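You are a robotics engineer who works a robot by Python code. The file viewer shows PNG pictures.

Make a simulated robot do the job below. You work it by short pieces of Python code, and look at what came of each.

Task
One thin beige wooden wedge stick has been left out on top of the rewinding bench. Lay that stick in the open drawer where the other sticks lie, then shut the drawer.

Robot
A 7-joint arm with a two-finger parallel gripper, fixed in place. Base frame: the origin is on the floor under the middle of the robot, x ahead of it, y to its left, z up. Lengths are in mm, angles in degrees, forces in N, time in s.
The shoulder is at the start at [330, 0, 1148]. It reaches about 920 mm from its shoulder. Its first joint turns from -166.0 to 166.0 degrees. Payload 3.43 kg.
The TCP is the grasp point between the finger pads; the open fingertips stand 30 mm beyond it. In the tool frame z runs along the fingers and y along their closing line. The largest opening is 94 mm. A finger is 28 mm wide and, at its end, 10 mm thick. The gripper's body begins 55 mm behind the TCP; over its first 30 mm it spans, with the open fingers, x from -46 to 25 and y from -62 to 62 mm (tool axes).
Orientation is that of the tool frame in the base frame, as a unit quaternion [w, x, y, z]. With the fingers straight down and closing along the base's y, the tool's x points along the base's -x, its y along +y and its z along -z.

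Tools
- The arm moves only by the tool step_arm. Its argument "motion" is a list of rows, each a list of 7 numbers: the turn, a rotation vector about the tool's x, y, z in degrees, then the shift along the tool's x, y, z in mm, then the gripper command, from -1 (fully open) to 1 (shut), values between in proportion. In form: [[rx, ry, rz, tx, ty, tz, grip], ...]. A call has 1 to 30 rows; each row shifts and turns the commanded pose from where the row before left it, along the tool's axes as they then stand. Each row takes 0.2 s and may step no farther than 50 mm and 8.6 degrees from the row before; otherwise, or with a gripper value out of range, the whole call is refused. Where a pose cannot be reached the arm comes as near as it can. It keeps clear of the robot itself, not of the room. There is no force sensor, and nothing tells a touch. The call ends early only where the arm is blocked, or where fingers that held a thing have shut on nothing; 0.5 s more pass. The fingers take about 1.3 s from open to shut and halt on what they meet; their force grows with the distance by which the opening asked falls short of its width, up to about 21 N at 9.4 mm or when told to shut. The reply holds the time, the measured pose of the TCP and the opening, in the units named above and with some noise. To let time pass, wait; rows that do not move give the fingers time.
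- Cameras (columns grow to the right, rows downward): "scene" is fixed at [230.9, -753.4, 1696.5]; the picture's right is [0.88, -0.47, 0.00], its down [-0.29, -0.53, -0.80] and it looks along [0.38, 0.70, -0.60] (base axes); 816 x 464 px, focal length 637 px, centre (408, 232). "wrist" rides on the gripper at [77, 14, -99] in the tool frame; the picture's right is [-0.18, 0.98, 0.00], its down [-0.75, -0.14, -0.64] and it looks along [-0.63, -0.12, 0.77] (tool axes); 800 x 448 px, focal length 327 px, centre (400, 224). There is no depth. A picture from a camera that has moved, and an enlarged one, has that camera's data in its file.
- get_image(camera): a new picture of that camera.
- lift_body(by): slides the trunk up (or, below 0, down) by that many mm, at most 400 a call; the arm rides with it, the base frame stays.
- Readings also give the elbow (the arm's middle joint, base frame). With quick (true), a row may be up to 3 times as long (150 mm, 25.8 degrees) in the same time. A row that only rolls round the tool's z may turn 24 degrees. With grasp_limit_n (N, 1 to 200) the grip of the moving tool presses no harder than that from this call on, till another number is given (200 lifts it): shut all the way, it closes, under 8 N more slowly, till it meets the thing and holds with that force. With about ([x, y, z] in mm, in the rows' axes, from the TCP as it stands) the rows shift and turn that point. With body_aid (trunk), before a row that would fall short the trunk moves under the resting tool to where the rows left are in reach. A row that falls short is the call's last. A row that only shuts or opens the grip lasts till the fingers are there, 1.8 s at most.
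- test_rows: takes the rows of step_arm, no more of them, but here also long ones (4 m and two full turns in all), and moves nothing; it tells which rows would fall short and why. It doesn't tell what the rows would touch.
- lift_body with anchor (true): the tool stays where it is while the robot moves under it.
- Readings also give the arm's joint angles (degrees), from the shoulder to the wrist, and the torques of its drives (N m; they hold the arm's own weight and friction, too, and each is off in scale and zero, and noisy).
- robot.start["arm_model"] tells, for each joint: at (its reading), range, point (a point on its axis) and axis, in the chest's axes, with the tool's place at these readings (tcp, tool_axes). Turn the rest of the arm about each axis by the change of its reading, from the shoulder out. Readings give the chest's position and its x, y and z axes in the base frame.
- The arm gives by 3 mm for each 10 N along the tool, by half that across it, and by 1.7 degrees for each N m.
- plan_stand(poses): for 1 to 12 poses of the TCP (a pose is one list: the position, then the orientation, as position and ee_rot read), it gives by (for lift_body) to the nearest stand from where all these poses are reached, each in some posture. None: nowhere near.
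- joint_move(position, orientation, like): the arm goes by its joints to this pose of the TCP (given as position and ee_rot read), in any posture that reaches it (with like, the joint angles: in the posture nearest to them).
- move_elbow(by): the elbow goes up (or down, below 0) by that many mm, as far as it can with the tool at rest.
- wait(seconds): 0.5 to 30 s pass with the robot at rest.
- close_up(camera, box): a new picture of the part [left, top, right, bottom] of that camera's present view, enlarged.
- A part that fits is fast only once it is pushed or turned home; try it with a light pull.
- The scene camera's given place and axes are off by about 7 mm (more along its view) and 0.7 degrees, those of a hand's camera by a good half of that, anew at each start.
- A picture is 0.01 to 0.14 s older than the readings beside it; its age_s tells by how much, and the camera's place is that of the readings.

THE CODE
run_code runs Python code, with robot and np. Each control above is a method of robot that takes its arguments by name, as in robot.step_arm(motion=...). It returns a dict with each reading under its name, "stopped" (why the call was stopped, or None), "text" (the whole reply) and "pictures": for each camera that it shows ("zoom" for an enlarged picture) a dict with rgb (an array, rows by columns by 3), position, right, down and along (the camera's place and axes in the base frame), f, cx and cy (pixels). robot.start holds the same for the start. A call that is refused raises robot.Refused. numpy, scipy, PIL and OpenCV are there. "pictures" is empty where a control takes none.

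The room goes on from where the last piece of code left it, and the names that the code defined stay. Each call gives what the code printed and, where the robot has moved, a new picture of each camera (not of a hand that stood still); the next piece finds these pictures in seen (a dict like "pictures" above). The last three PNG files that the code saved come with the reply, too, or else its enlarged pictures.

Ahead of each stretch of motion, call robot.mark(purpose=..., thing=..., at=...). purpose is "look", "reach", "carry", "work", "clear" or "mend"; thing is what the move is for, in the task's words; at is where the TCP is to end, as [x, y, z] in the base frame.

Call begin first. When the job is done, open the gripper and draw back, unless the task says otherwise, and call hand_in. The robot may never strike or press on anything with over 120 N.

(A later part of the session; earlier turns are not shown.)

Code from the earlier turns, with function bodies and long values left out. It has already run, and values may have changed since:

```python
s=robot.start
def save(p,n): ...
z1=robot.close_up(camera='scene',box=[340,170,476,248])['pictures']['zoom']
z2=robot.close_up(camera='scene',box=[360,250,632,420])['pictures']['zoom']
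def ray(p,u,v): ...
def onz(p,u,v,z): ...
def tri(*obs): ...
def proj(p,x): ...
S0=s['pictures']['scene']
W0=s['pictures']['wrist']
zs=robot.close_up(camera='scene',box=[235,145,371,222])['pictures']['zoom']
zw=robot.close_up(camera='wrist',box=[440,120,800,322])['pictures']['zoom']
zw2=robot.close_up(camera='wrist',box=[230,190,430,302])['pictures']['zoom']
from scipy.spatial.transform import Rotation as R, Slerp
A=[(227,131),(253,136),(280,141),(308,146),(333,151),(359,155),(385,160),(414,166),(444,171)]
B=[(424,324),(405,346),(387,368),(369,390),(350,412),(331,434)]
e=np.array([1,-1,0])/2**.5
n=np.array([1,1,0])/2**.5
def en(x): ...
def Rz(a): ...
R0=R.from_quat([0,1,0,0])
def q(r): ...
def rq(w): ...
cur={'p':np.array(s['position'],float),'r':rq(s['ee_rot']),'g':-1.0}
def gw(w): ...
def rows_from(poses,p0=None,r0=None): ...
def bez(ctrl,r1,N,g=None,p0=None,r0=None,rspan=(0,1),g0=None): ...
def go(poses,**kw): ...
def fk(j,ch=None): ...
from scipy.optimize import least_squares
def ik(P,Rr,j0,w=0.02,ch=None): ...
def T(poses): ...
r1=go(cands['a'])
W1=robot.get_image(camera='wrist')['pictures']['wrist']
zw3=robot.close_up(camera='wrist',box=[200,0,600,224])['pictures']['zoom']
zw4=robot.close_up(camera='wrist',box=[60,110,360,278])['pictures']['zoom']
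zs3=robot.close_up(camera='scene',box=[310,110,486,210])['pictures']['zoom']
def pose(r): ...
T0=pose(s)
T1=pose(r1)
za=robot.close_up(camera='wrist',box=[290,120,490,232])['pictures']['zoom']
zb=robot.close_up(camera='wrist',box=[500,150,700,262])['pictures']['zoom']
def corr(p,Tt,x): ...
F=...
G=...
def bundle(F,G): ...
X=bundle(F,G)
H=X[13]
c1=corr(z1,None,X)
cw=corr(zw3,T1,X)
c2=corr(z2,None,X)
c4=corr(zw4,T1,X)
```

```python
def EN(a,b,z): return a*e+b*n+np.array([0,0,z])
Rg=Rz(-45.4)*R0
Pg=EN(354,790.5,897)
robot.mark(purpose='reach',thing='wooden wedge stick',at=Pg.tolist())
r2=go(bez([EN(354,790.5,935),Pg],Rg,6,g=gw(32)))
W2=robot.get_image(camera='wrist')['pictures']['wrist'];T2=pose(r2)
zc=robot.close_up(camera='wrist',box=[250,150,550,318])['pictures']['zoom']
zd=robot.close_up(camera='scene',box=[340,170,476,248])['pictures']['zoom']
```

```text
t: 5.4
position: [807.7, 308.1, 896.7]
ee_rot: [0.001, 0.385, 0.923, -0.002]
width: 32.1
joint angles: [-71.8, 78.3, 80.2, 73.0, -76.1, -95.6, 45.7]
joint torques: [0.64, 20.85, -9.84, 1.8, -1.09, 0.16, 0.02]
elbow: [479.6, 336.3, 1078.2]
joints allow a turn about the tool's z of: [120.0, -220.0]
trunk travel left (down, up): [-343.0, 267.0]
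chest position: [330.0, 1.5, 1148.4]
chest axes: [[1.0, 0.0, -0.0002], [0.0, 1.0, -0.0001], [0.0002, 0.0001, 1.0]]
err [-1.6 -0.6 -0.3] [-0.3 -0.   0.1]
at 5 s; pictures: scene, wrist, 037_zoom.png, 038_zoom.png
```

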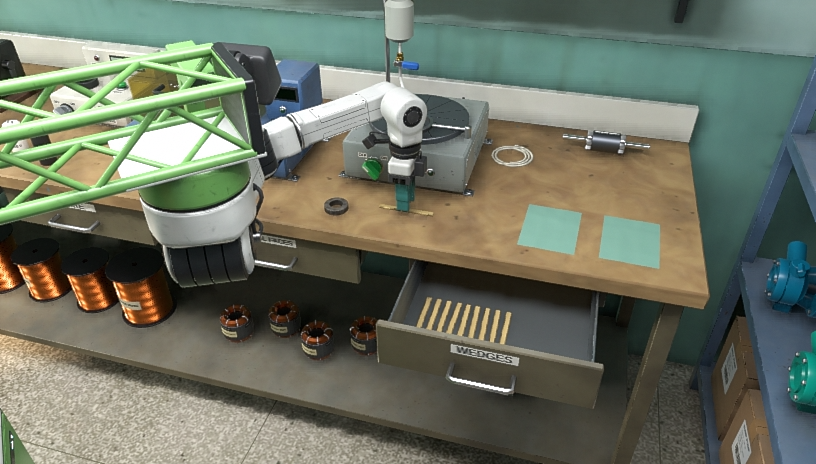

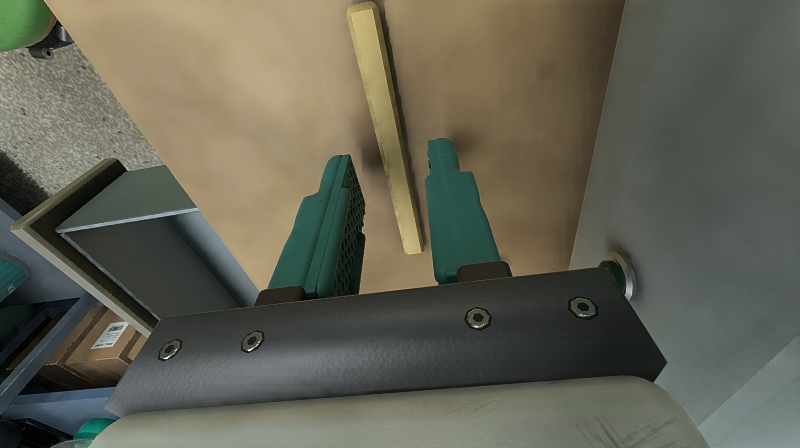

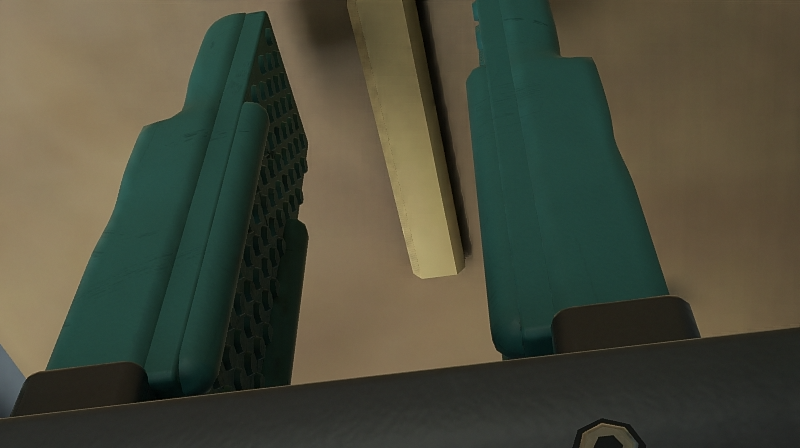

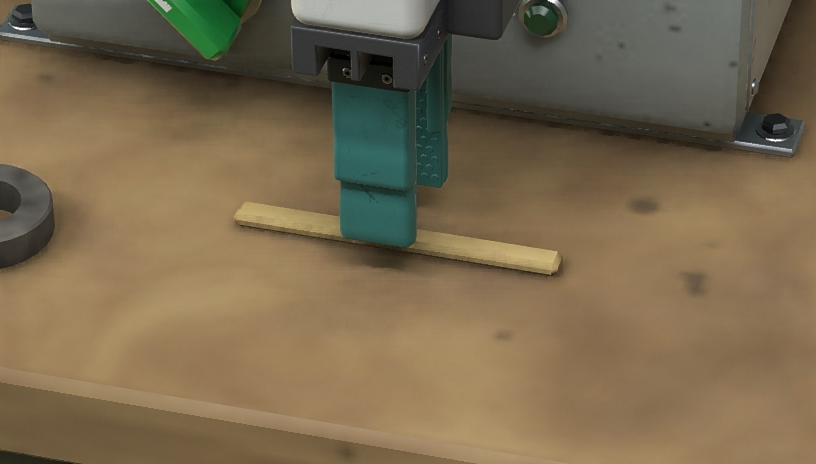

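```python
ze=robot.close_up(camera='wrist',box=[300,0,440,78])['pictures']['zoom']
F['stickc']=(None,[(z1,None,551,273,2),(za,T1,559,286,3),(zc,T2,413,272,2)])
F['sticktop']=(None,[(z1,None,554,262,2),(za,T1,571,293,3),(zc,T2,422,279,2)])
F['sticktop2']=(None,[(z1,None,559,252,2),(zc,T2,457,274,2)])
F['dfront'][1].append((W2,T2,11,228,2))
G.append((zd,None,T2,lambda d:[0,-26.5,30],376,243,3))
X=bundle(F,G);H=X[13]
cW=corr(W2,T2,X)
print(en(onz(cW,362,8,H+6)),en(onz(cW,414.5,253.5,H+6)),en(T2[0]))
```

```text
ring [671.5 393.8 863.1] [196.3 753.3 863.1] [-0.3  0.8  0.5  1.4]
bolt [634.9 563.3 857.3] [ 50.6 847.3 857.3] [ 0.  -0.1 -0.  -0.1]
foot [634.1 548.6 852.3] [ 60.5 836.3 852.3] [-0.3  0.7  0.3  1.  -0. ]
stop [548.  590.5 908.7] [-30.1 805.  908.7] [ 0.3 -0.8 -0.4 -1. ]
stain [814.7 236.4 849.3] [408.9 743.2 849.3] [-0.   0.1  0.  -0.   0.1]
stain2 [550.7 564.4 849.3] [ -9.7 788.5 849.3] [ 0.5 -0.6 -0.2 -1.   0. ]
stain3 [547.1 466.4 849.3] [ 57.1 716.7 849.3] [-0.1 -0.3 -0.2 -0.  -0.1]
lamp [888.3 337.2 910.5] [389.7 866.6 910.5] [-0.3  0.3  0.1  0.2]
stickc [849.  258.5 853. ] [417.5 783.1 853. ] [ 0.5 -0.7 -0.7  0.3  0.2 -0.6]
dfront [607.1  61.5 801.2] [385.9 472.8 801.2] [-0.4  0.1  0.6  0.1 -0.4  0.1]
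ds3 [818.1 123.6 715. ] [491.1 665.9 715. ] [ 0.6 -1.  -0.3 -0.9]
ds7 [879.6  63.1 714. ] [577.4 666.6 714. ] [ 0.3 -0.5 -0.2 -0.5]
sticktop [850.5 260.1 856. ] [417.5 785.3 856. ] [-0.3  0.  -0.6  0.3  0.5 -0.2]
sticktop2 [856.1 265.3 855.6] [417.8 793.  855.6] [ 0.1 -0.1 -0.1 -0.1]
finger [0.  0.2]
finger [-0.4  0.1]
finger [-0.8  0.2]
finger [-0.4 -0.2]
finger [1.6 0.2]
finger [1.5 0.1]
finger [-0.3  0.8]
[1.84, 4.44, -2.43, 0.27, -0.05, -0.53, -2.45, 2.3, 1.95, 0.13, 0.21, -0.07, 0.92, 849.31] sd [6.1 5.1 6.  0.2 0.2 0.2 0.9 0.8 1.4 0.3 0.2 0.2 0.5 1.3]
[291.3 790.1 855.3] [417.9 788.8 855.3] [353.3 789.  896.7]
at 5 s; pictures: 040_zoom.png
```

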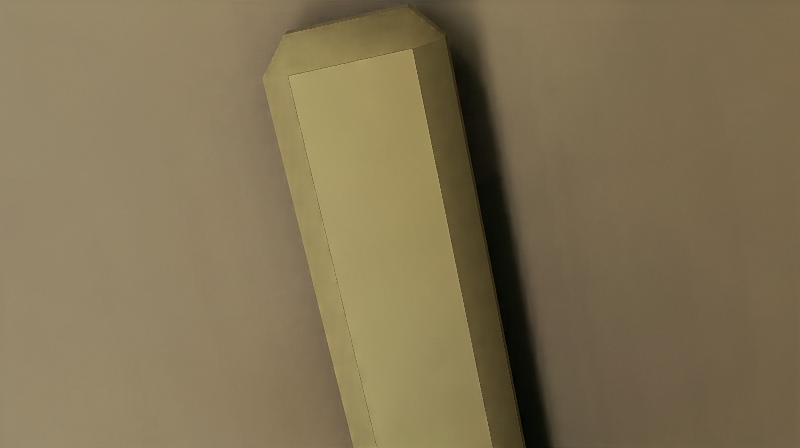

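```python
Pg=EN(354.5,790.5,880)
robot.mark(purpose='reach',thing='wooden wedge stick',at=Pg.tolist())
r3=go(bez([Pg],Rg,4)+[(Pg,Rg,1.0)],grasp_limit_n=15)
zc3=robot.close_up(camera='wrist',box=[250,110,550,278])['pictures']['zoom']
zd3=robot.close_up(camera='scene',box=[340,170,476,248])['pictures']['zoom']
```

```text
t: 7.6
position: [809.3, 308.5, 880.6]
ee_rot: [0.001, 0.384, 0.923, -0.002]
width: 11.4
joint angles: [-71.6, 76.9, 80.8, 72.3, -74.9, -94.5, 46.1]
joint torques: [0.79, 20.58, -9.53, 2.25, -1.07, 0.2, 0.1]
elbow: [480.9, 334.6, 1070.4]
joints allow a turn about the tool's z of: [120.0, -230.0]
trunk travel left (down, up): [-343.0, 267.0]
chest position: [330.0, 1.5, 1148.4]
chest axes: [[1.0, 0.0, -0.0002], [0.0, 1.0, -0.0001], [0.0002, 0.0001, 1.0]]
err [-0.3  0.2  0.6] [-0.3 -0.   0.2]
at 8 s; pictures: scene, wrist, 042_zoom.png, 043_zoom.png
```

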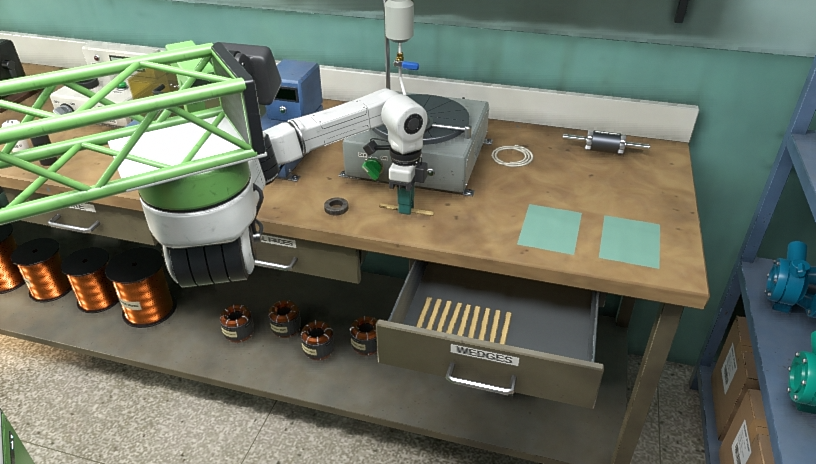

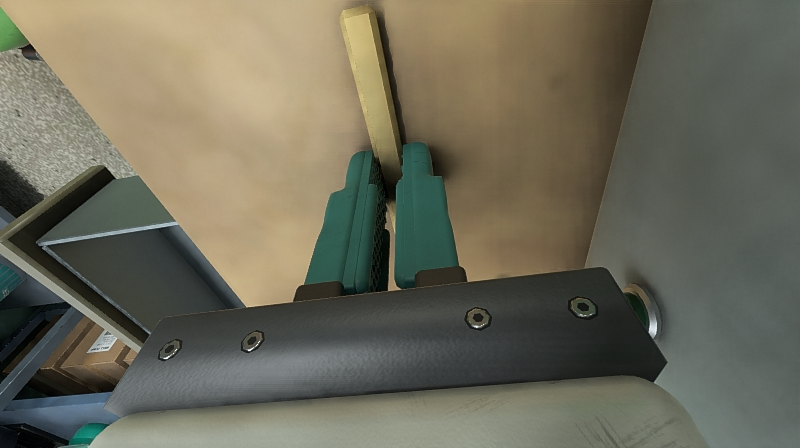

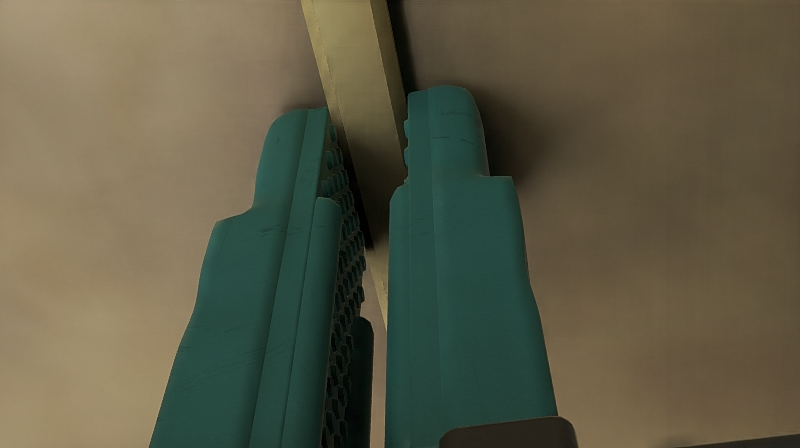

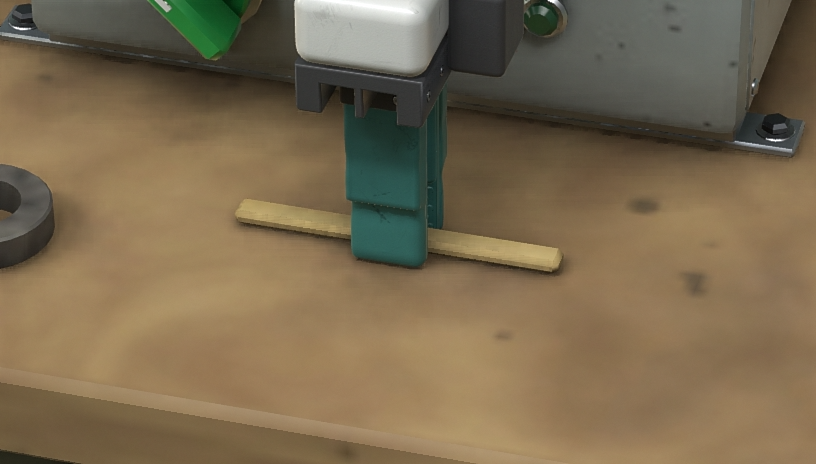

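```python
Rp=Rz(45.3)*R0
Ph=EN(655,595,885)
P=bez([EN(354.5,790.5,990),EN(450,700,970),EN(655,595,970),Ph],Rp,20,rspan=(.1,.9))
t=T(P+[(EN(655,598,735),Rp,1)]);print(t)
if t.startswith('every'):
    robot.mark(purpose='carry',thing='wooden wedge stick',at=Ph.tolist())
    r4=go(P);T4=pose(r4)
    W4=robot.get_image(camera='wrist')['pictures']['wrist']
    z4=robot.close_up(camera='wrist',box=[300,0,660,202])['pictures']['zoom']
    zs4=robot.close_up(camera='scene',box=[400,170,640,370])['pictures']['zoom']
```

```text
every row is in reach
t: 12.1
position: [883.7, -43.5, 883.4]
ee_rot: [0.001, -0.384, 0.923, -0.002]
width: 11.1
joint angles: [-36.4, 75.8, 79.6, 77.1, -73.7, -96.4, -83.7]
joint torques: [-0.17, 20.31, -9.68, 2.74, -1.22, 0.08, 0.07]
elbow: [642.3, 184.8, 1062.2]
joints allow a turn about the tool's z of: [250.0, -90.0]
trunk travel left (down, up): [-343.0, 267.0]
chest position: [330.0, 1.4, 1147.8]
chest axes: [[1.0, 0.0, -0.0002], [0.0, 1.0, -0.0001], [0.0002, 0.0001, 1.0]]
err [-0.2 -1.1 -1.6] [-0.2 -0.2 -0.1]
at 12 s; pictures: scene, wrist, 048_zoom.png, 049_zoom.png
```

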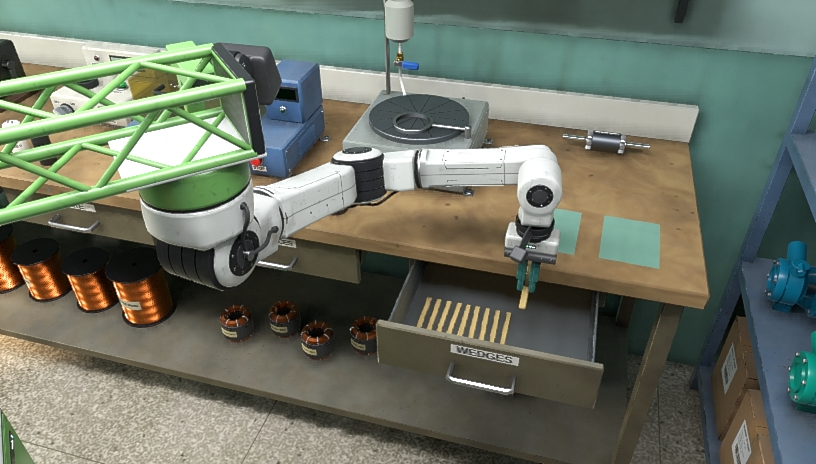

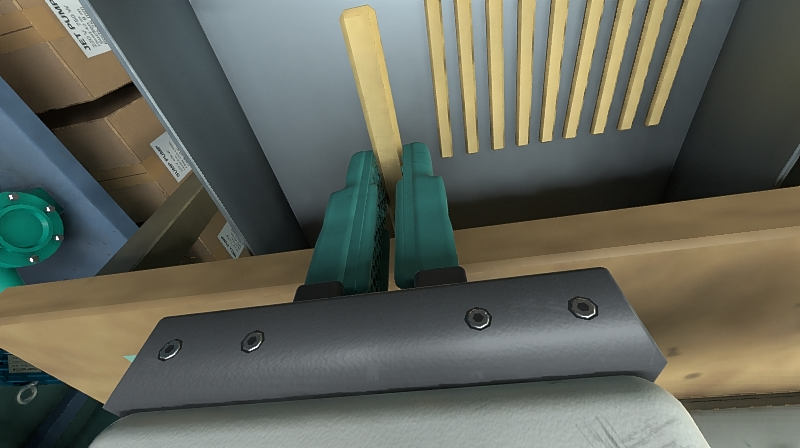

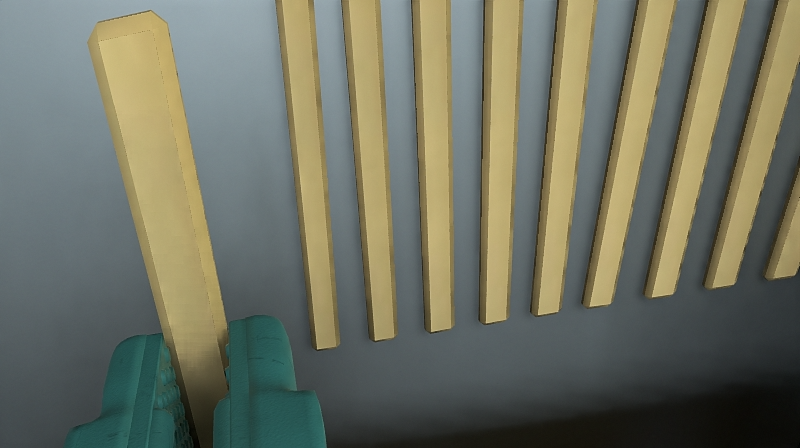

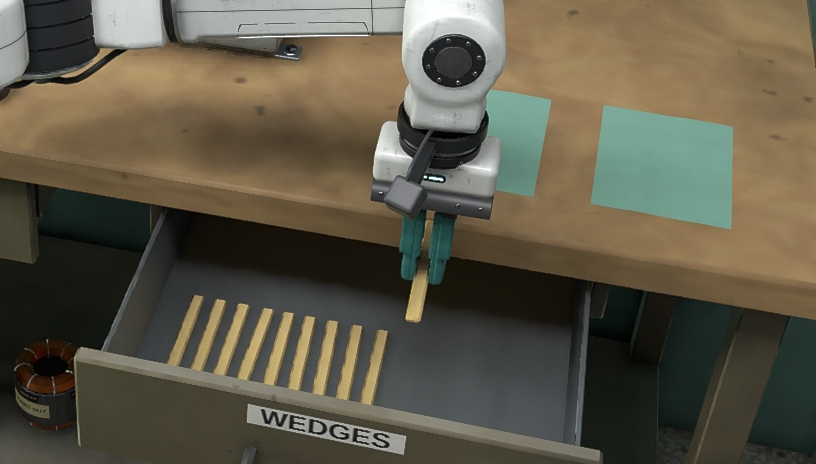

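```python
C=[(779,277),(719,286),(659,296),(598,305),(544,313),(494,321),(440,330),(384,339),(326,347)]
for a,c in zip(A,C):
    x,er=tri((corr(z2,None,X),*a),(corr(z4,T4,X),*c));print(en(x),round(er[0],1))
F['ds3'][1].append((z4,T4,*C[2],2));F['ds7'][1].append((z4,T4,*C[6],2))
F['ds9']=(None,[(z2,None,*A[8],2),(z4,T4,*C[8],2)])
F['ds1']=(None,[(z2,None,*A[0],2),(z4,T4,*C[0],2)])
X=bundle(F,G)
cW=corr(W4,T4,X)
print('bench edge',en(onz(cW,0,320,847)),en(onz(cW,800,230,847)))
print('last stick',en(onz(corr(z4,T4,X),326,347,713)),en(onz(corr(z4,T4,X),294,0,713)))
T3=pose(r3)
print('held stick in tool', T3[1].inv().apply(onz(corr(r3['pictures']['wrist'],T3,X),358,16,856.5)-T3[0]) if 'wrist' in r3['pictures'] else None)
j=np.array(r4['joint angles']);j,er=ik(EN(655,598,737),Rp,j);print(j,[en(p) for p in fk(j)[2]])
```

```text
[442.8 673.9 703.5] 0.4
[465.1 673.9 703.4] 0.3
[488.  674.1 703.5] 0.3
[511.9 673.7 704.2] 0.0
[533.  673.7 703.9] 0.1
[554.5 671.7 707.3] 0.3
[576.  672.5 706.5] 0.2
[599.4 673.  705.7] 0.5
[623.9 671.3 708.1] 0.5
ring [671.5 394.4 862.8] [195.9 753.7 862.8] [-0.3  0.8  0.4  1.3]
bolt [634.7 564.  857. ] [ 50.  847.6 857. ] [ 0. -0. -0. -0.]
foot [633.8 549.1 852.3] [ 59.9 836.5 852.3] [-0.4  0.6  0.3  1.1 -0.1]
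stop [547.7 591.1 908.5] [-30.7 805.3 908.5] [ 0.3 -0.7 -0.4 -0.9]
stain [814.7 236.6 849.4] [408.8 743.4 849.4] [ 0.1  0.2  0.  -0.1  0.1]
stain2 [550.3 564.7 849.3] [-10.2 788.5 849.3] [ 0.4 -0.6 -0.3 -0.9  0. ]
stain3 [546.9 466.6 849.3] [ 56.8 716.7 849.3] [-0.1 -0.3 -0.2  0.  -0.1]
lamp [888.1 337.4 910.6] [389.4 866.5 910.6] [-0.3  0.4  0.2  0.2]
stickc [848.9 258.7 853.2] [417.3 783.2 853.2] [ 0.5 -0.7 -0.7  0.3  0.2 -0.6]
dfront [607.8  61.3 801.1] [386.4 473.1 801.1] [-0.2  0.1  0.6  0.1 -0.5  0. ]
ds3 [821.1 124.2 713.3] [492.8 668.5 713.3] [ 1.4 -1.   0.1 -0.6  0.1 -0.2]
ds7 [880.7  64.4 713.8] [577.3 668.3 713.8] [ 0.4 -0.7 -0.  -0.4 -0.  -0.1]
sticktop [850.4 260.3 856.2] [417.3 785.4 856.2] [-0.2  0.  -0.6  0.3  0.5 -0.1]
sticktop2 [856.1 265.6 855.8] [417.5 793.1 855.8] [ 0.1 -0.1 -0.1 -0.1]
ds9 [914.9  33.2 709.8] [623.5 670.4 709.8] [-0.5 -0.1 -0.3  0. ]
ds1 [789.2 162.7 704.6] [443.  673.2 704.6] [-0.1 -0.2 -0.1 -0.1]
finger [0.1 0.3]
finger [-0.4  0.1]
finger [-0.7  0.3]
finger [-0.4 -0.2]
finger [1.7 0.4]
finger [1.4 0.1]
finger [-0.2  0.9]
[3.7, 3.4, -3.37, 0.31, -0.05, -0.44, -2.39, 2.06, 2.05, 0.11, 0.2, -0.2, 0.9, 849.34] sd [5.9 4.3 5.9 0.2 0.2 0.2 0.9 0.8 1.3 0.2 0.2 0.1 0.5 1.2]
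bench edge [965.3 671.8 847. ] [444.4 672.4 847. ]
last stick [623.4 668.5 713. ] [622.8 547.6 713. ]
held stick in tool None
[-34.5  65.1  86.3  66.7 -65.6 -83.6 -78.1] [array([ 232.3,  234.1, 1248.5]), array([ 232.3,  234.1, 1148.5]), array([ 250.7,  333.4, 1101.6]), array([330.7, 559.1, 994.3]), array([424. , 614.2, 967.1]), array([655., 598., 942.]), array([655., 598., 872.])]
at 12 s; pictures: none, as the robot has not moved
```

```python
del F['ds3'],F['ds7']
F['ds4']=(None,[(z2,None,*A[3],2),(zw2,T0,*B[0],4),(z4,T4,*C[3],2)])
F['ds8']=(None,[(z2,None,*A[7],2),(zw2,T0,*B[4],4),(z4,T4,*C[7],2)])
X=bundle(F,G)
c4=corr(zw4,T1,X)
for zz in (700,705,713):
    print([en(onz(c4,*a,zz)) for a in [(489,190),(508,226),(528,259),(549,297)]])
```

```text
ring [672.  393.8 863.6] [196.7 753.6 863.6] [-0.2  0.5  0.3  0.7]
bolt [635.6 563.5 857.5] [ 51.  847.9 857.5] [ 0.  -0.1 -0.  -0.1]
foot [634.7 548.6 852.8] [ 60.9 836.7 852.8] [-0.3  0.6  0.3  0.9 -0. ]
stop [548.7 591.  908.6] [-29.9 805.9 908.6] [ 0.2 -0.5 -0.3 -0.7]
stain [814.7 236.  849.8] [409.3 743.  849.8] [ 0.2 -0.1 -0.1 -0.1  0. ]
stain2 [551.2 564.  849.8] [ -9.1 788.6 849.8] [ 0.5 -0.3 -0.1 -0.7  0.1]
stain3 [547.7 466.1 849.8] [ 57.7 716.9 849.8] [-0.  -0.2 -0.1 -0.1 -0. ]
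lamp [888.7 337.2 910.1] [389.9 866.8 910.1] [-0.3  0.4  0.2  0.2]
stickc [849.2 258.1 853.2] [417.9 783.  853.2] [ 0.7 -0.8 -0.7  0.1  0.1 -0.5]
dfront [607.5  60.5 802.4] [386.8 472.4 802.4] [-0.   0.1  0.4 -0.  -0.4  0.1]
sticktop [850.7 259.7 856.2] [417.9 785.2 856.2] [-0.  -0.1 -0.5  0.1  0.4 -0.1]
sticktop2 [856.3 265.1 855.7] [418.1 793.  855.7] [ 0.2 -0.2 -0.1 -0.1]
ds9 [917.2  35.3 705.9] [623.6 673.5 705.9] [-0.2 -0.  -0.1  0. ]
ds1 [790.  164.3 703. ] [442.4 674.8 703. ] [-0.1 -0.3 -0.1 -0.1]
ds4 [839.  115.7 702.9] [511.4 675.  702.9] [-0.   0.   0.   0.1 -0.  -0. ]
ds8 [900.9  54.  703.4] [598.9 675.2 703.4] [-0.3 -0.1  0.1  0.2 -0.2 -0.1]
finger [-0.2  0.3]
finger [-0.3  0.2]
finger [-0.5  0.4]
finger [-0.3 -0.4]
finger [1.8 0.5]
finger [ 1.6 -0.1]
finger [-0.5  0.8]
[2.79, 5.13, -3.0, 0.31, 0.02, -0.58, -1.44, 2.46, 2.2, 0.3, -0.13, -0.18, 1.0, 849.8] sd [5.7 4.3 5.8 0.2 0.2 0.2 0.9 0.8 1.3 0.2 0.2 0.1 0.4 1.2]
[array([469.1, 542.7, 700. ]), array([490.8, 542.3, 700. ]), array([512.2, 543.2, 700. ]), array([538.3, 543.3, 700. ])]
[array([466.4, 546.1, 705. ]), array([487.8, 545.6, 705. ]), array([508.9, 546.5, 705. ]), array([534.6, 546.6, 705. ])]
[array([462.1, 551.4, 713. ]), array([483., 551., 713.]), array([503.6, 551.8, 713. ]), array([528.8, 551.9, 713. ])]
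at 12 s; pictures: none, as the robot has not moved
```

```python
Pq=EN(656,607,748)
robot.mark(purpose='carry',thing='wooden wedge stick',at=Pq.tolist())
r5=go(bez([EN(656,603,800),Pq],Rp,8));T5=pose(r5)
W5=robot.get_image(camera='wrist')['pictures']['wrist']
z5=robot.close_up(camera='wrist',box=[420,130,780,332])['pictures']['zoom']
zs5=robot.close_up(camera='scene',box=[450,250,626,350])['pictures']['zoom']
```

```text
t: 14.1
position: [892.1, -32.9, 748.5]
ee_rot: [0.001, -0.384, 0.923, -0.002]
width: 11.1
joint angles: [-35.1, 66.2, 85.8, 66.6, -66.5, -84.0, -77.1]
joint torques: [0.03, 20.2, -8.46, 3.84, -1.13, 0.17, 0.05]
elbow: [630.8, 164.6, 1000.1]
joints allow a turn about the tool's z of: [250.0, -100.0]
trunk travel left (down, up): [-343.0, 267.0]
chest position: [330.0, 1.4, 1148.7]
chest axes: [[1.0, 0.0, -0.0002], [0.0, 1.0, -0.0001], [0.0002, 0.0001, 1.0]]
err [-1.   1.7  0.5] [-0.2 -0.2 -0.1]
at 14 s; pictures: scene, wrist, 053_zoom.png, 054_zoom.png
```

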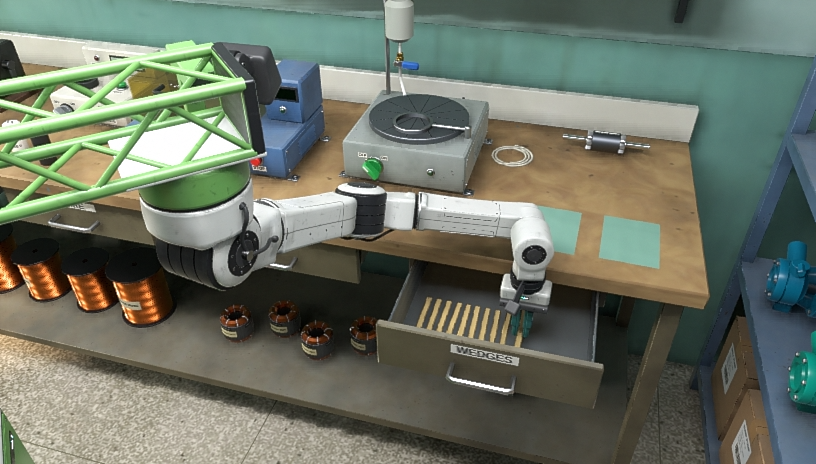

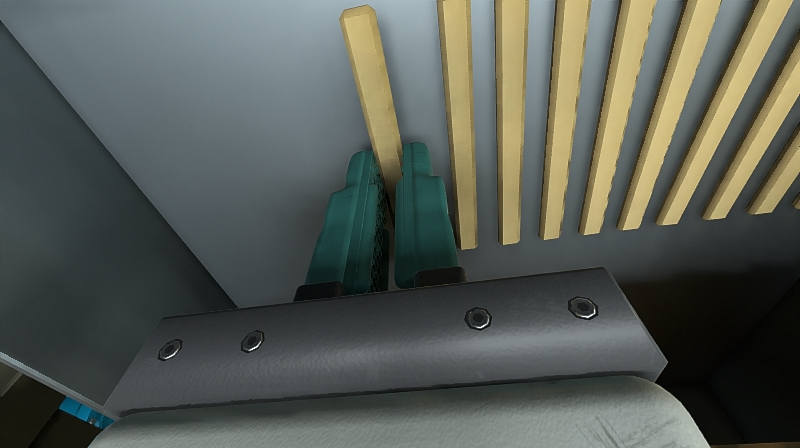

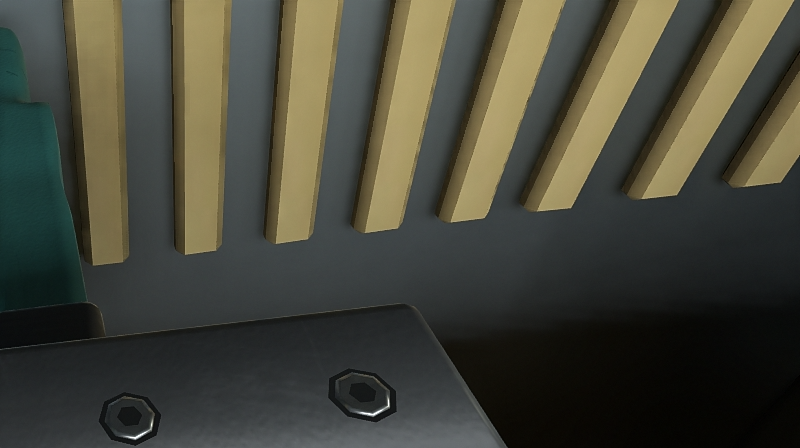

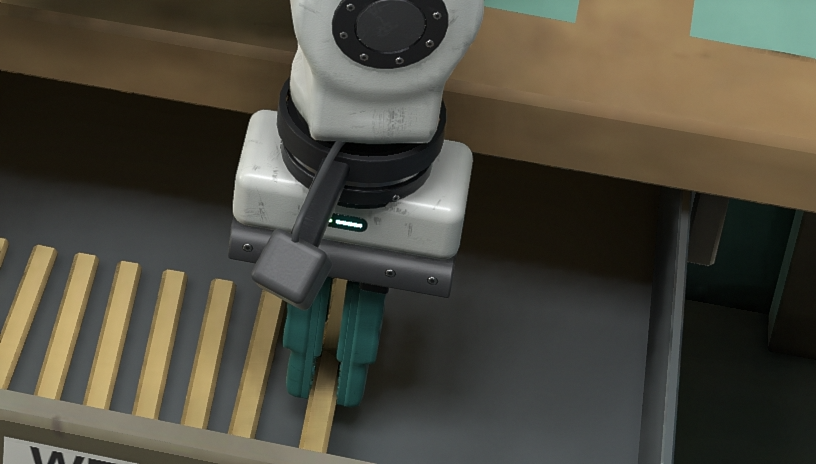

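```python
D={8:(107,264),7:(200,253),6:(293,241),5:(383,231),4:(468,221),3:(555,210),2:(658,198),1:(757,185)}
Ct={8:(326,348),7:(384,340),6:(440,331),5:(494,322),4:(544,314),3:(598,306),2:(659,297),1:(719,287)}
for i in D:
    x,er=tri((corr(z5,T5,X),*D[i]),(corr(z4,T4,X),*Ct[i]));print(i,en(x),round(er[0],1))
F['ds9'][1].append((z5,T5,*D[8],2));F['ds8'][1].append((z5,T5,*D[7],2));F['ds4'][1].append((z5,T5,*D[3],2))
X=bundle(F,G)
```

```text
8 [623.4 674.2 705.4] 0.2
7 [598.7 675.  704.7] 0.2
6 [575.3 674.4 705.1] 0.5
5 [553.8 673.1 706.7] 0.5
4 [534.1 672.3 707.6] 0.6
3 [512.6 673.4 706.2] 0.4
2 [489.  673.6 706. ] 0.4
1 [465.8 674.1 704.9] 0.1
ring [672.3 393.8 863.8] [196.9 753.8 863.8] [-0.2  0.5  0.3  0.7]
bolt [636.  563.5 857.8] [ 51.3 848.2 857.8] [ 0.1 -0.2 -0.1 -0.2]
foot [635.1 548.6 853. ] [ 61.2 837.  853. ] [-0.3  0.5  0.3  0.9 -0. ]
stop [549.2 591.1 908.7] [-29.6 806.3 908.7] [ 0.2 -0.5 -0.3 -0.7]
stain [814.8 236.1 850. ] [409.2 743.1 850. ] [ 0.2 -0.1 -0.1 -0.2  0. ]
stain2 [551.7 564.1 850. ] [ -8.8 788.9 850. ] [ 0.5 -0.4 -0.1 -0.7  0.1]
stain3 [548.1 466.2 850. ] [ 57.9 717.2 850. ] [-0.  -0.2 -0.1 -0.  -0. ]
lamp [888.6 337.1 910.3] [389.9 866.7 910.3] [-0.4  0.4  0.2  0.2]
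stickc [849.1 258.2 853.4] [417.9 783.  853.4] [ 0.7 -0.7 -0.7 -0.1  0.1 -0.4]
dfront [607.9  61.  802.3] [386.7 473.  802.3] [-0.   0.1  0.4 -0.1 -0.4  0.1]
sticktop [850.6 259.8 856.3] [417.8 785.2 856.3] [-0.1 -0.  -0.6 -0.1  0.5  0.1]
sticktop2 [856.2 265.2 855.9] [417.9 793.  855.9] [ 0.1 -0.1 -0.1 -0.1]
ds9 [917.3  35.7 705.8] [623.4 673.8 705.8] [-0.1  0.1  0.1 -0.  -0.1  0.1]
ds1 [790.2 164.8 703. ] [442.2 675.3 703. ] [-0.1 -0.2 -0.1 -0.1]
ds4 [838.6 115.5 704.7] [511.3 674.6 704.7] [ 0.  -0.3 -0.3  0.5  1.   0.  -0.5 -0.2]
ds8 [900.7  54.1 704.4] [598.6 675.1 704.4] [-0.3 -0.3  0.   0.3  0.3  0.  -0.2 -0.1]
finger [-0.3  0.4]
finger [-0.3  0.2]
finger [-0.6  0.4]
finger [-0.3 -0.3]
finger [1.8 0.5]
finger [ 1.6 -0.1]
finger [-0.6  1. ]
[3.35, 6.06, -4.45, 0.34, 0.02, -0.59, -1.43, 2.36, 2.55, 0.24, -0.21, -0.15, 0.95, 849.99] sd [5.7 4.3 5.8 0.2 0.2 0.2 0.9 0.6 1.3 0.2 0.1 0.1 0.4 1.2]
at 14 s; pictures: none, as the robot has not moved
```

```python
Pq=EN(657,607.5,728.6)
robot.mark(purpose='carry',thing='wooden wedge stick',at=Pq.tolist())
r6=go(bez([Pq],Rp,4))
robot.mark(purpose='clear',thing='wooden wedge stick',at=Pq.tolist())
r7=go([(Pq,Rp,gw(21))])
z6=robot.close_up(camera='wrist',box=[230,0,630,224])['pictures']['zoom']
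zs6=robot.close_up(camera='scene',box=[420,310,580,401])['pictures']['zoom']
c2=corr(z2,None,X)
def onn(p,u,v,nn):
    o,d=ray(p,u,v);return o+d*(nn-o@n)/(d@n)
a=onn(c2,288,311,473.5);b=onn(c2,456,346,474.5);print(en(a),en(b))
zh=(a[2]+b[2])/2
print('bar',en(onz(c2,295,358,zh)),en(onz(c2,436,387,zh)))
print('front',en(onz(c2,83,199,802.3)),en(onz(c2,699,322,802.3)),en(onn(c2,87,306,473)))
cS=corr(S0,None,X);print('other drawer bottom right',en(onz(cS,359,284,onn(c2,87,306,473)[2])))
```

```text
t: 15.1
position: [893.2, -35.0, 730.6]
ee_rot: [0.001, -0.384, 0.923, -0.002]
width: 11.3
joint angles: [-34.3, 64.7, 85.9, 64.6, -65.4, -82.5, -76.2]
joint torques: [0.56, 19.99, -8.21, 3.08, -0.99, 0.19, 0.04]
elbow: [628.2, 158.5, 990.5]
joints allow a turn about the tool's z of: [250.0, -100.0]
trunk travel left (down, up): [-343.0, 267.0]
chest position: [329.9, 1.4, 1148.8]
chest axes: [[1.0, 0.0, -0.0001], [0.0, 1.0, -0.0001], [0.0001, 0.0001, 1.0]]
err [-0.9  0.   2. ] [-0.2 -0.2 -0.1]
t: 16.2
position: [894.7, -34.7, 729.7]
ee_rot: [0.001, -0.385, 0.923, 0.0]
width: 21.0
joint angles: [-34.0, 64.8, 85.9, 64.1, -65.4, -82.7, -76.0]
joint torques: [0.7, 18.61, -7.82, 3.4, -1.17, 0.37, 0.07]
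elbow: [630.8, 155.8, 990.6]
joints allow a turn about the tool's z of: [250.0, -100.0]
trunk travel left (down, up): [-343.0, 267.0]
chest position: [330.0, 1.4, 1148.7]
chest axes: [[1.0, -0.0001, -0.0001], [0.0001, 1.0, -0.0001], [0.0001, 0.0001, 1.0]]
err [0.6 0.3 1.1] [ 0.  -0.1 -0. ]
[539.6 473.5 731.1] [660.8 474.5 731.2]
bar [554.  432.8 731.2] [653.  434.8 731.2]
front [386.6 473.3 802.3] [814.8 477.  802.3] [386.  473.  689.3]
other drawer bottom right [266.3 690.  689.3]
at 16 s; pictures: scene, wrist, 058_zoom.png, 059_zoom.png
```

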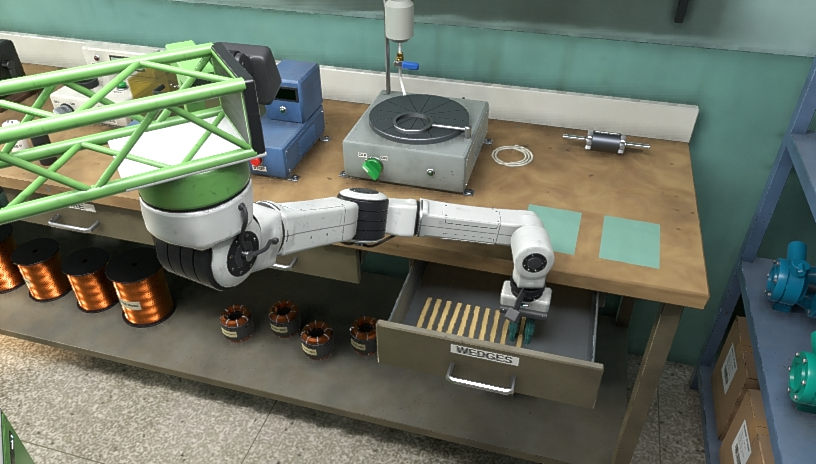

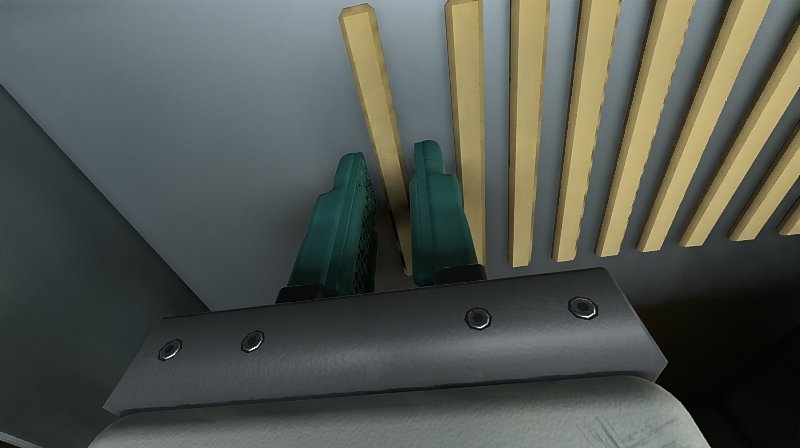

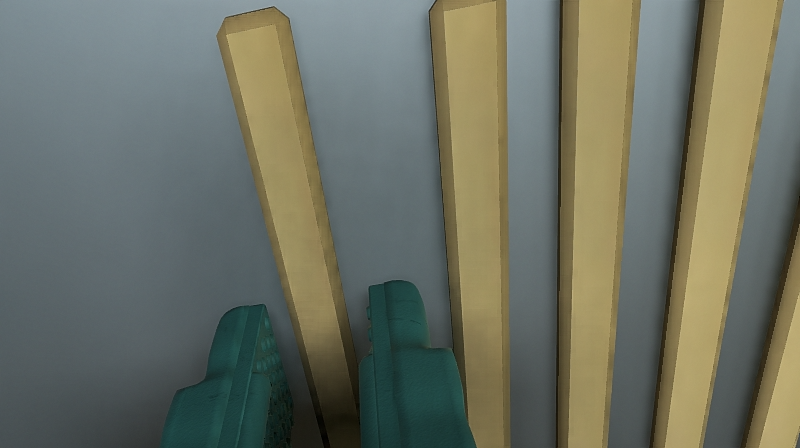

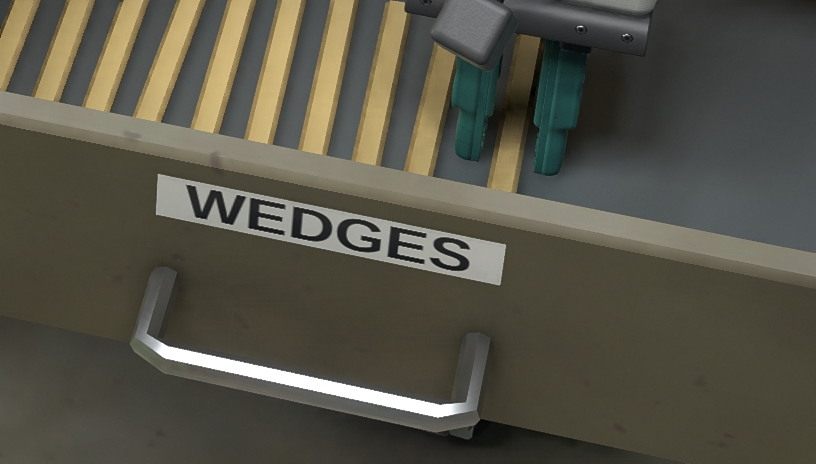

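```python
Rt=R.from_rotvec(e*25,degrees=True)*Rp
print(en(Rt.apply([0,0,1.]))*100)
Pa=EN(601,395,731)
P=bez([EN(657,607.5,850),EN(657,600,935),EN(615,400,935),EN(601,375,850),Pa],Rt,20,rspan=(.3,.9))
for p,r,g in P: print(en(p),'tip lead',en(p+r.apply([-14,0,30]))[1:],'tip rear',en(p+r.apply([14,0,30]))[1:],'body',en(p+r.apply([-46,0,-55]))[1:],'cam',en(p+r.apply([90,14,-80]))[1:])
print(T(P+[(EN(600,632,731),Rt,0),(EN(600,520,800),Rt,0)]))
j=np.array(r7['joint angles'])
for p,r,g in P: j,er=ik(p,r,j)
print(j,[en(p) for p in fk(j)[2]])
j,er=ik(EN(600,632,731),Rt,j);print(j,[en(p) for p in fk(j)[2]])
```

```text
[  0.   42.3 -90.6]
[657.  607.5 738.8] tip lead [621.5 708.8] tip rear [593.5 708.8] body [653.5 793.8] cam [517.4 818.8]
[657.  607.2 753. ] tip lead [621.2 723. ] tip rear [593.2 723. ] body [653.2 808. ] cam [517.2 833. ]
[656.9 606.5 770.8] tip lead [620.5 740.8] tip rear [592.5 740.8] body [652.5 825.8] cam [516.4 850.8]
[656.5 604.3 791.7] tip lead [618.3 761.7] tip rear [590.3 761.7] body [650.3 846.7] cam [514.3 871.7]
[655.6 599.6 814.8] tip lead [613.6 784.8] tip rear [585.6 784.8] body [645.6 869.8] cam [509.6 894.8]
[653.8 590.6 839. ] tip lead [604.6 809. ] tip rear [576.6 809. ] body [636.6 894. ] cam [500.5 919. ]
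[650.7 575.4 861.8] tip lead [589.5 831.8] tip rear [561.5 831.7] body [621.1 917. ] cam [485.  941.4]
[646.1 553.5 880.2] tip lead [569.  850.9] tip rear [541.1 849.5] body [596.7 937.4] cam [459.6 955.6]
[640.1 526.7 891.7] tip lead [543.5 863.2] tip rear [515.7 860.5] body [567.1 950.9] cam [429.3 962.6]
[633.4 497.4 895.6] tip lead [515.6 868. ] tip rear [487.9 863.9] body [535.  956.7] cam [396.7 961.7]
[626.4 468.2 891.9] tip lead [487.7 865.2] tip rear [460.2 859.8] body [502.8 954.7] cam [364.4 953.1]
[619.5 441.3 880.9] tip lead [462.1 855.1] tip rear [434.9 848.4] body [472.9 945.3] cam [334.8 937.1]
[613.4 419.2 863.4] tip lead [441.1 838.5] tip rear [414.3 830.6] body [447.8 929.1] cam [310.2 914.6]
[608.5 403.6 841.1] tip lead [426.6 817.3] tip rear [400.1 808.2] body [429.3 908.1] cam [292.4 887.6]
[605.1 394.7 817.1] tip lead [418.6 794.3] tip rear [392.5 784.1] body [417.6 885.1] cam [281.7 859. ]
[603.  391.  793.9] tip lead [415.8 771.9] tip rear [390.1 760.8] body [411.3 862.6] cam [276.5 831.5]
[601.8 390.5 773. ] tip lead [415.9 751.7] tip rear [390.5 739.9] body [409.  842.3] cam [275.1 807.4]
[601.3 391.7 755.2] tip lead [417.1 733.9] tip rear [391.7 722.1] body [410.1 824.5] cam [276.3 789.7]
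[601.  393.4 741.1] tip lead [418.8 719.8] tip rear [393.4 708. ] body [411.9 810.4] cam [278.  775.5]
[601. 395. 731.] tip lead [420.4 709.7] tip rear [395.  697.9] body [413.4 800.3] cam [279.6 765.4]
every row is in reach
[ -26.5   65.7  104.7  107.4  -43.3 -100.6 -129.9] [array([ 232.3,  234.1, 1248.5]), array([ 232.3,  234.1, 1148.5]), array([ 264.5,  330.4, 1102.7]), array([372.8, 539.6, 987.2]), array([472.7, 498. , 959.6]), array([601. , 308.4, 916.8]), array([601. , 337.9, 853.4])]
[-41.6  72.6 102.5  85.5 -47.7 -79.2 -98.5] [array([ 232.3,  234.1, 1248.5]), array([ 232.3,  234.1, 1148.5]), array([ 238.6,  340.2, 1115.2]), array([ 290. ,  582.9, 1029.7]), array([391.5, 613.9, 995. ]), array([600. , 545.4, 916.8]), array([600. , 574.9, 853.4])]
at 16 s; pictures: scene, wrist
```

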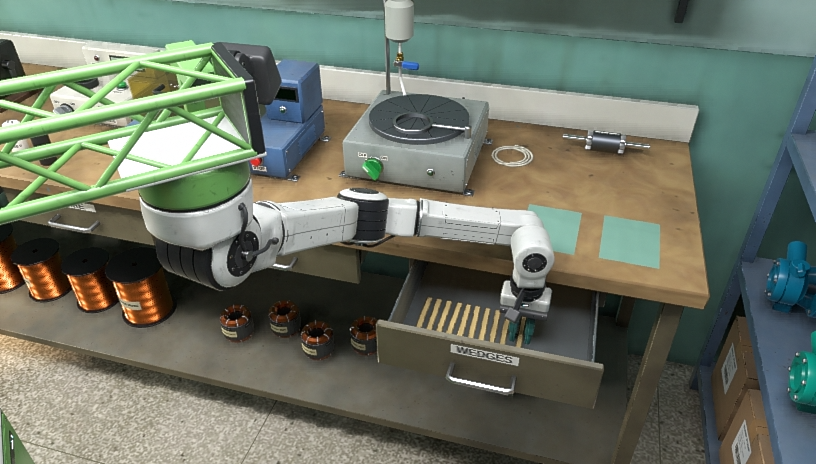

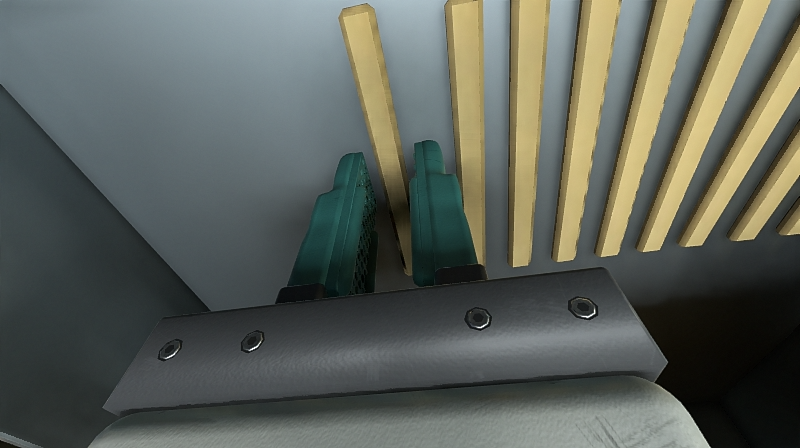

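```python
Pa=EN(601,388,731)
P=bez([EN(657,607.5,850),EN(657,600,915),EN(615,395,915),EN(601,368,850),Pa],Rt,19,rspan=(.3,.9))
t=T(P);print(t)
if t.startswith('every'):
    robot.mark(purpose='reach',thing='drawer handle',at=Pa.tolist())
    r8=go(P);T8=pose(r8)
    W8=robot.get_image(camera='wrist')['pictures']['wrist']
    zs8=robot.close_up(camera='scene',box=[360,250,632,420])['pictures']['zoom']
    zs9=robot.close_up(camera='scene',box=[240,215,420,317])['pictures']['zoom']
```

```text
every row is in reach
t: 20.4
position: [699.0, -150.3, 730.0]
ee_rot: [0.201, -0.376, 0.901, 0.084]
width: 21.0
joint angles: [-23.0, 71.5, 109.2, 107.3, -48.7, -96.2, -136.1]
joint torques: [0.49, 14.94, -8.9, 3.27, -0.76, -0.19, 0.12]
elbow: [665.9, 103.3, 1018.7]
joints allow a turn about the tool's z of: [330.0, -60.0]
trunk travel left (down, up): [-343.0, 267.0]
chest position: [330.1, 1.3, 1148.0]
chest axes: [[1.0, 0.0, -0.0002], [0.0, 1.0, 0.0], [0.0002, 0.0, 1.0]]
err [-0.3  0.3 -1. ] [ 0.2 -0.   0. ]
at 20 s; pictures: scene, wrist, 066_zoom.png, 067_zoom.png
```

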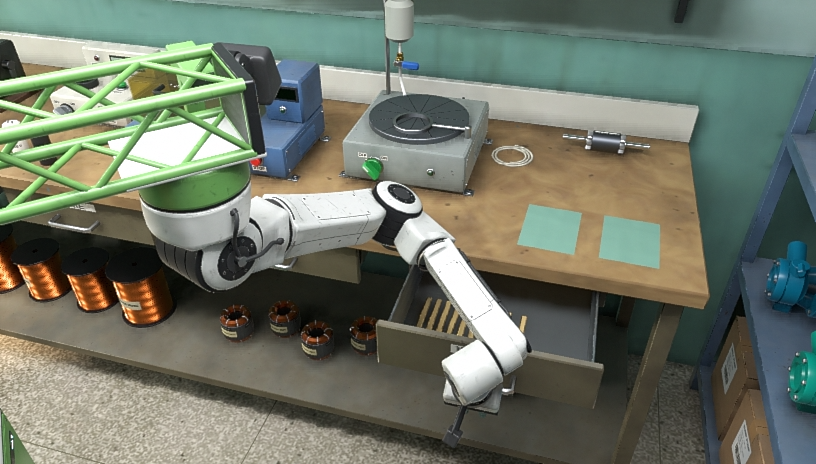

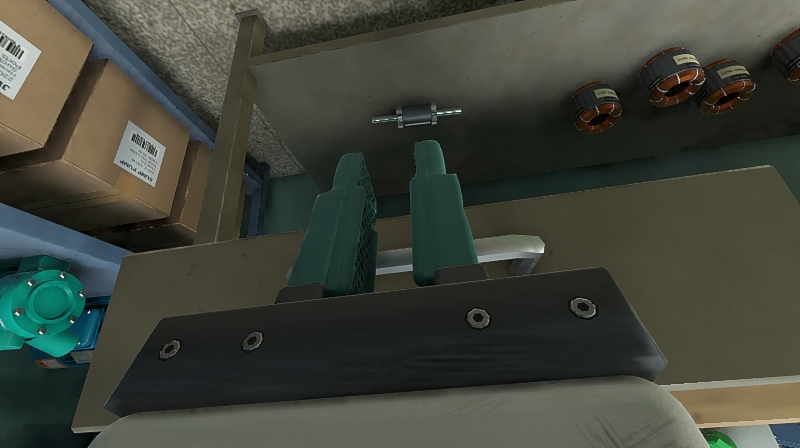

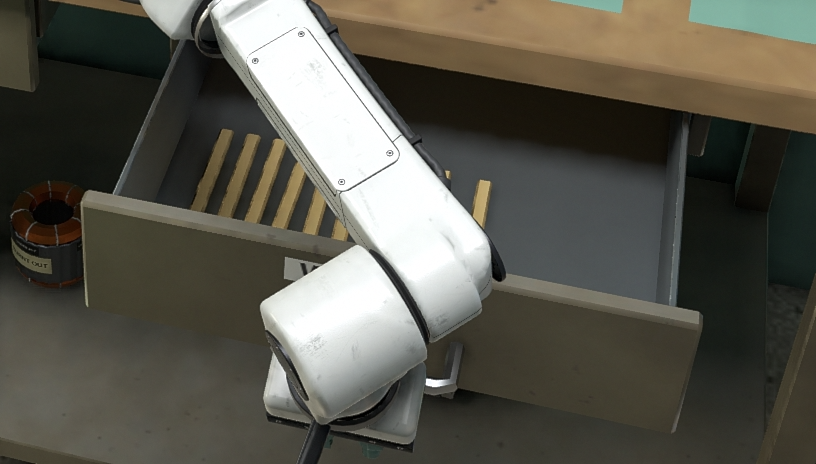

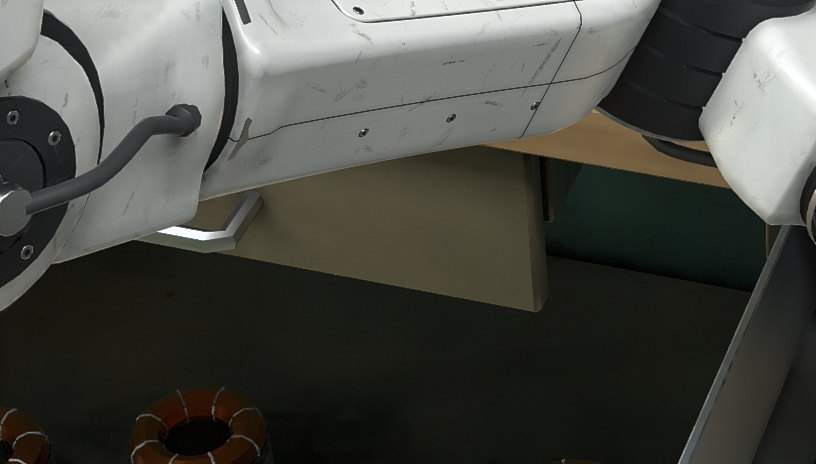

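```python
c9=corr(zs9,None,X);c8=corr(W8,T8,X)
bl=tri((c2,87,306),(c8,773,166));br=tri((c2,672,431),(c8,124,256));print(en(bl[0]),bl[1],en(br[0]),br[1])
hb=tri((c2,277,347),(c8,540,245));print('handle corner',en(hb[0]),hb[1])
zb_=(bl[0][2]+br[0][2])/2
print('open',en(onz(c2,672,431,zb_)),en(onz(c2,87,306,zb_)),'shut',en(onz(c9,535,311,zb_)),en(onz(c9,240,256,zb_)))
print('root open',en(onz(c2,456,346,731)),'shut',en(onz(c9,254,198,731)))
print('bar open',en(onz(c2,436,387,731)),'shut',en(onz(c9,210,241,731)))
```

```text
[387.7 468.9 694.4] [np.float64(0.17943692205707984), np.float64(0.1794369220571632)] [815.9 473.  693.1] [np.float64(0.4388747902860741), np.float64(0.43887479028607584)]
handle corner [538.9 432.9 737.5] [np.float64(1.8999090356764001), np.float64(1.8999090356763808)]
open [815.7 472.9 693.8] [387.4 469.3 693.8] shut [265.3 686.7 693.8] [ 99.5 685.1 693.8]
root open [660.8 474.7 731. ] shut [109.2 691.2 731. ]
bar open [653.  434.9 731. ] shut [101.8 652.8 731. ]
at 20 s; pictures: none, as the robot has not moved
```

```python
steps=np.array([6,8,8,8,11,15,18,20,20,20,20,20,18,15,12,9,6,4,2.5,1.5]);ns=388+np.cumsum(steps);print(ns[-1])
P=[(EN(601-(v-388)*0.007,v,731),Rt,cur['g']) for v in ns]
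t=T(P);print(t)
if t.startswith('every'):
    robot.mark(purpose='work',thing='drawer',at=P[-1][0].tolist())
    r9=go(P);T9=pose(r9);print(en(T9[0]))
    W9=robot.get_image(camera='wrist')['pictures']['wrist']
    zs10=robot.close_up(camera='scene',box=[360,220,632,375])['pictures']['zoom']
```

```text
630.0
every row is in reach
t: 24.8
position: [869.1, 22.3, 729.9]
ee_rot: [0.199, -0.375, 0.901, 0.083]
width: 21.3
joint angles: [-39.1, 78.8, 109.8, 85.2, -53.9, -73.7, -103.3]
joint torques: [-0.91, 20.86, -9.95, 0.04, 0.05, -0.19, 0.02]
elbow: [633.2, 203.2, 1066.8]
joints allow a turn about the tool's z of: [290.0, -120.0]
trunk travel left (down, up): [-343.0, 267.0]
chest position: [330.1, 1.4, 1148.7]
chest axes: [[1.0, 0.0001, -0.0003], [-0.0001, 1.0, 0.0], [0.0003, 0.0, 1.0]]
err [-0.2  0.6 -1.1] [ 0.   0.2 -0.1]
[598.8 630.3 729.9]
at 25 s; pictures: scene, wrist, 072_zoom.png
```

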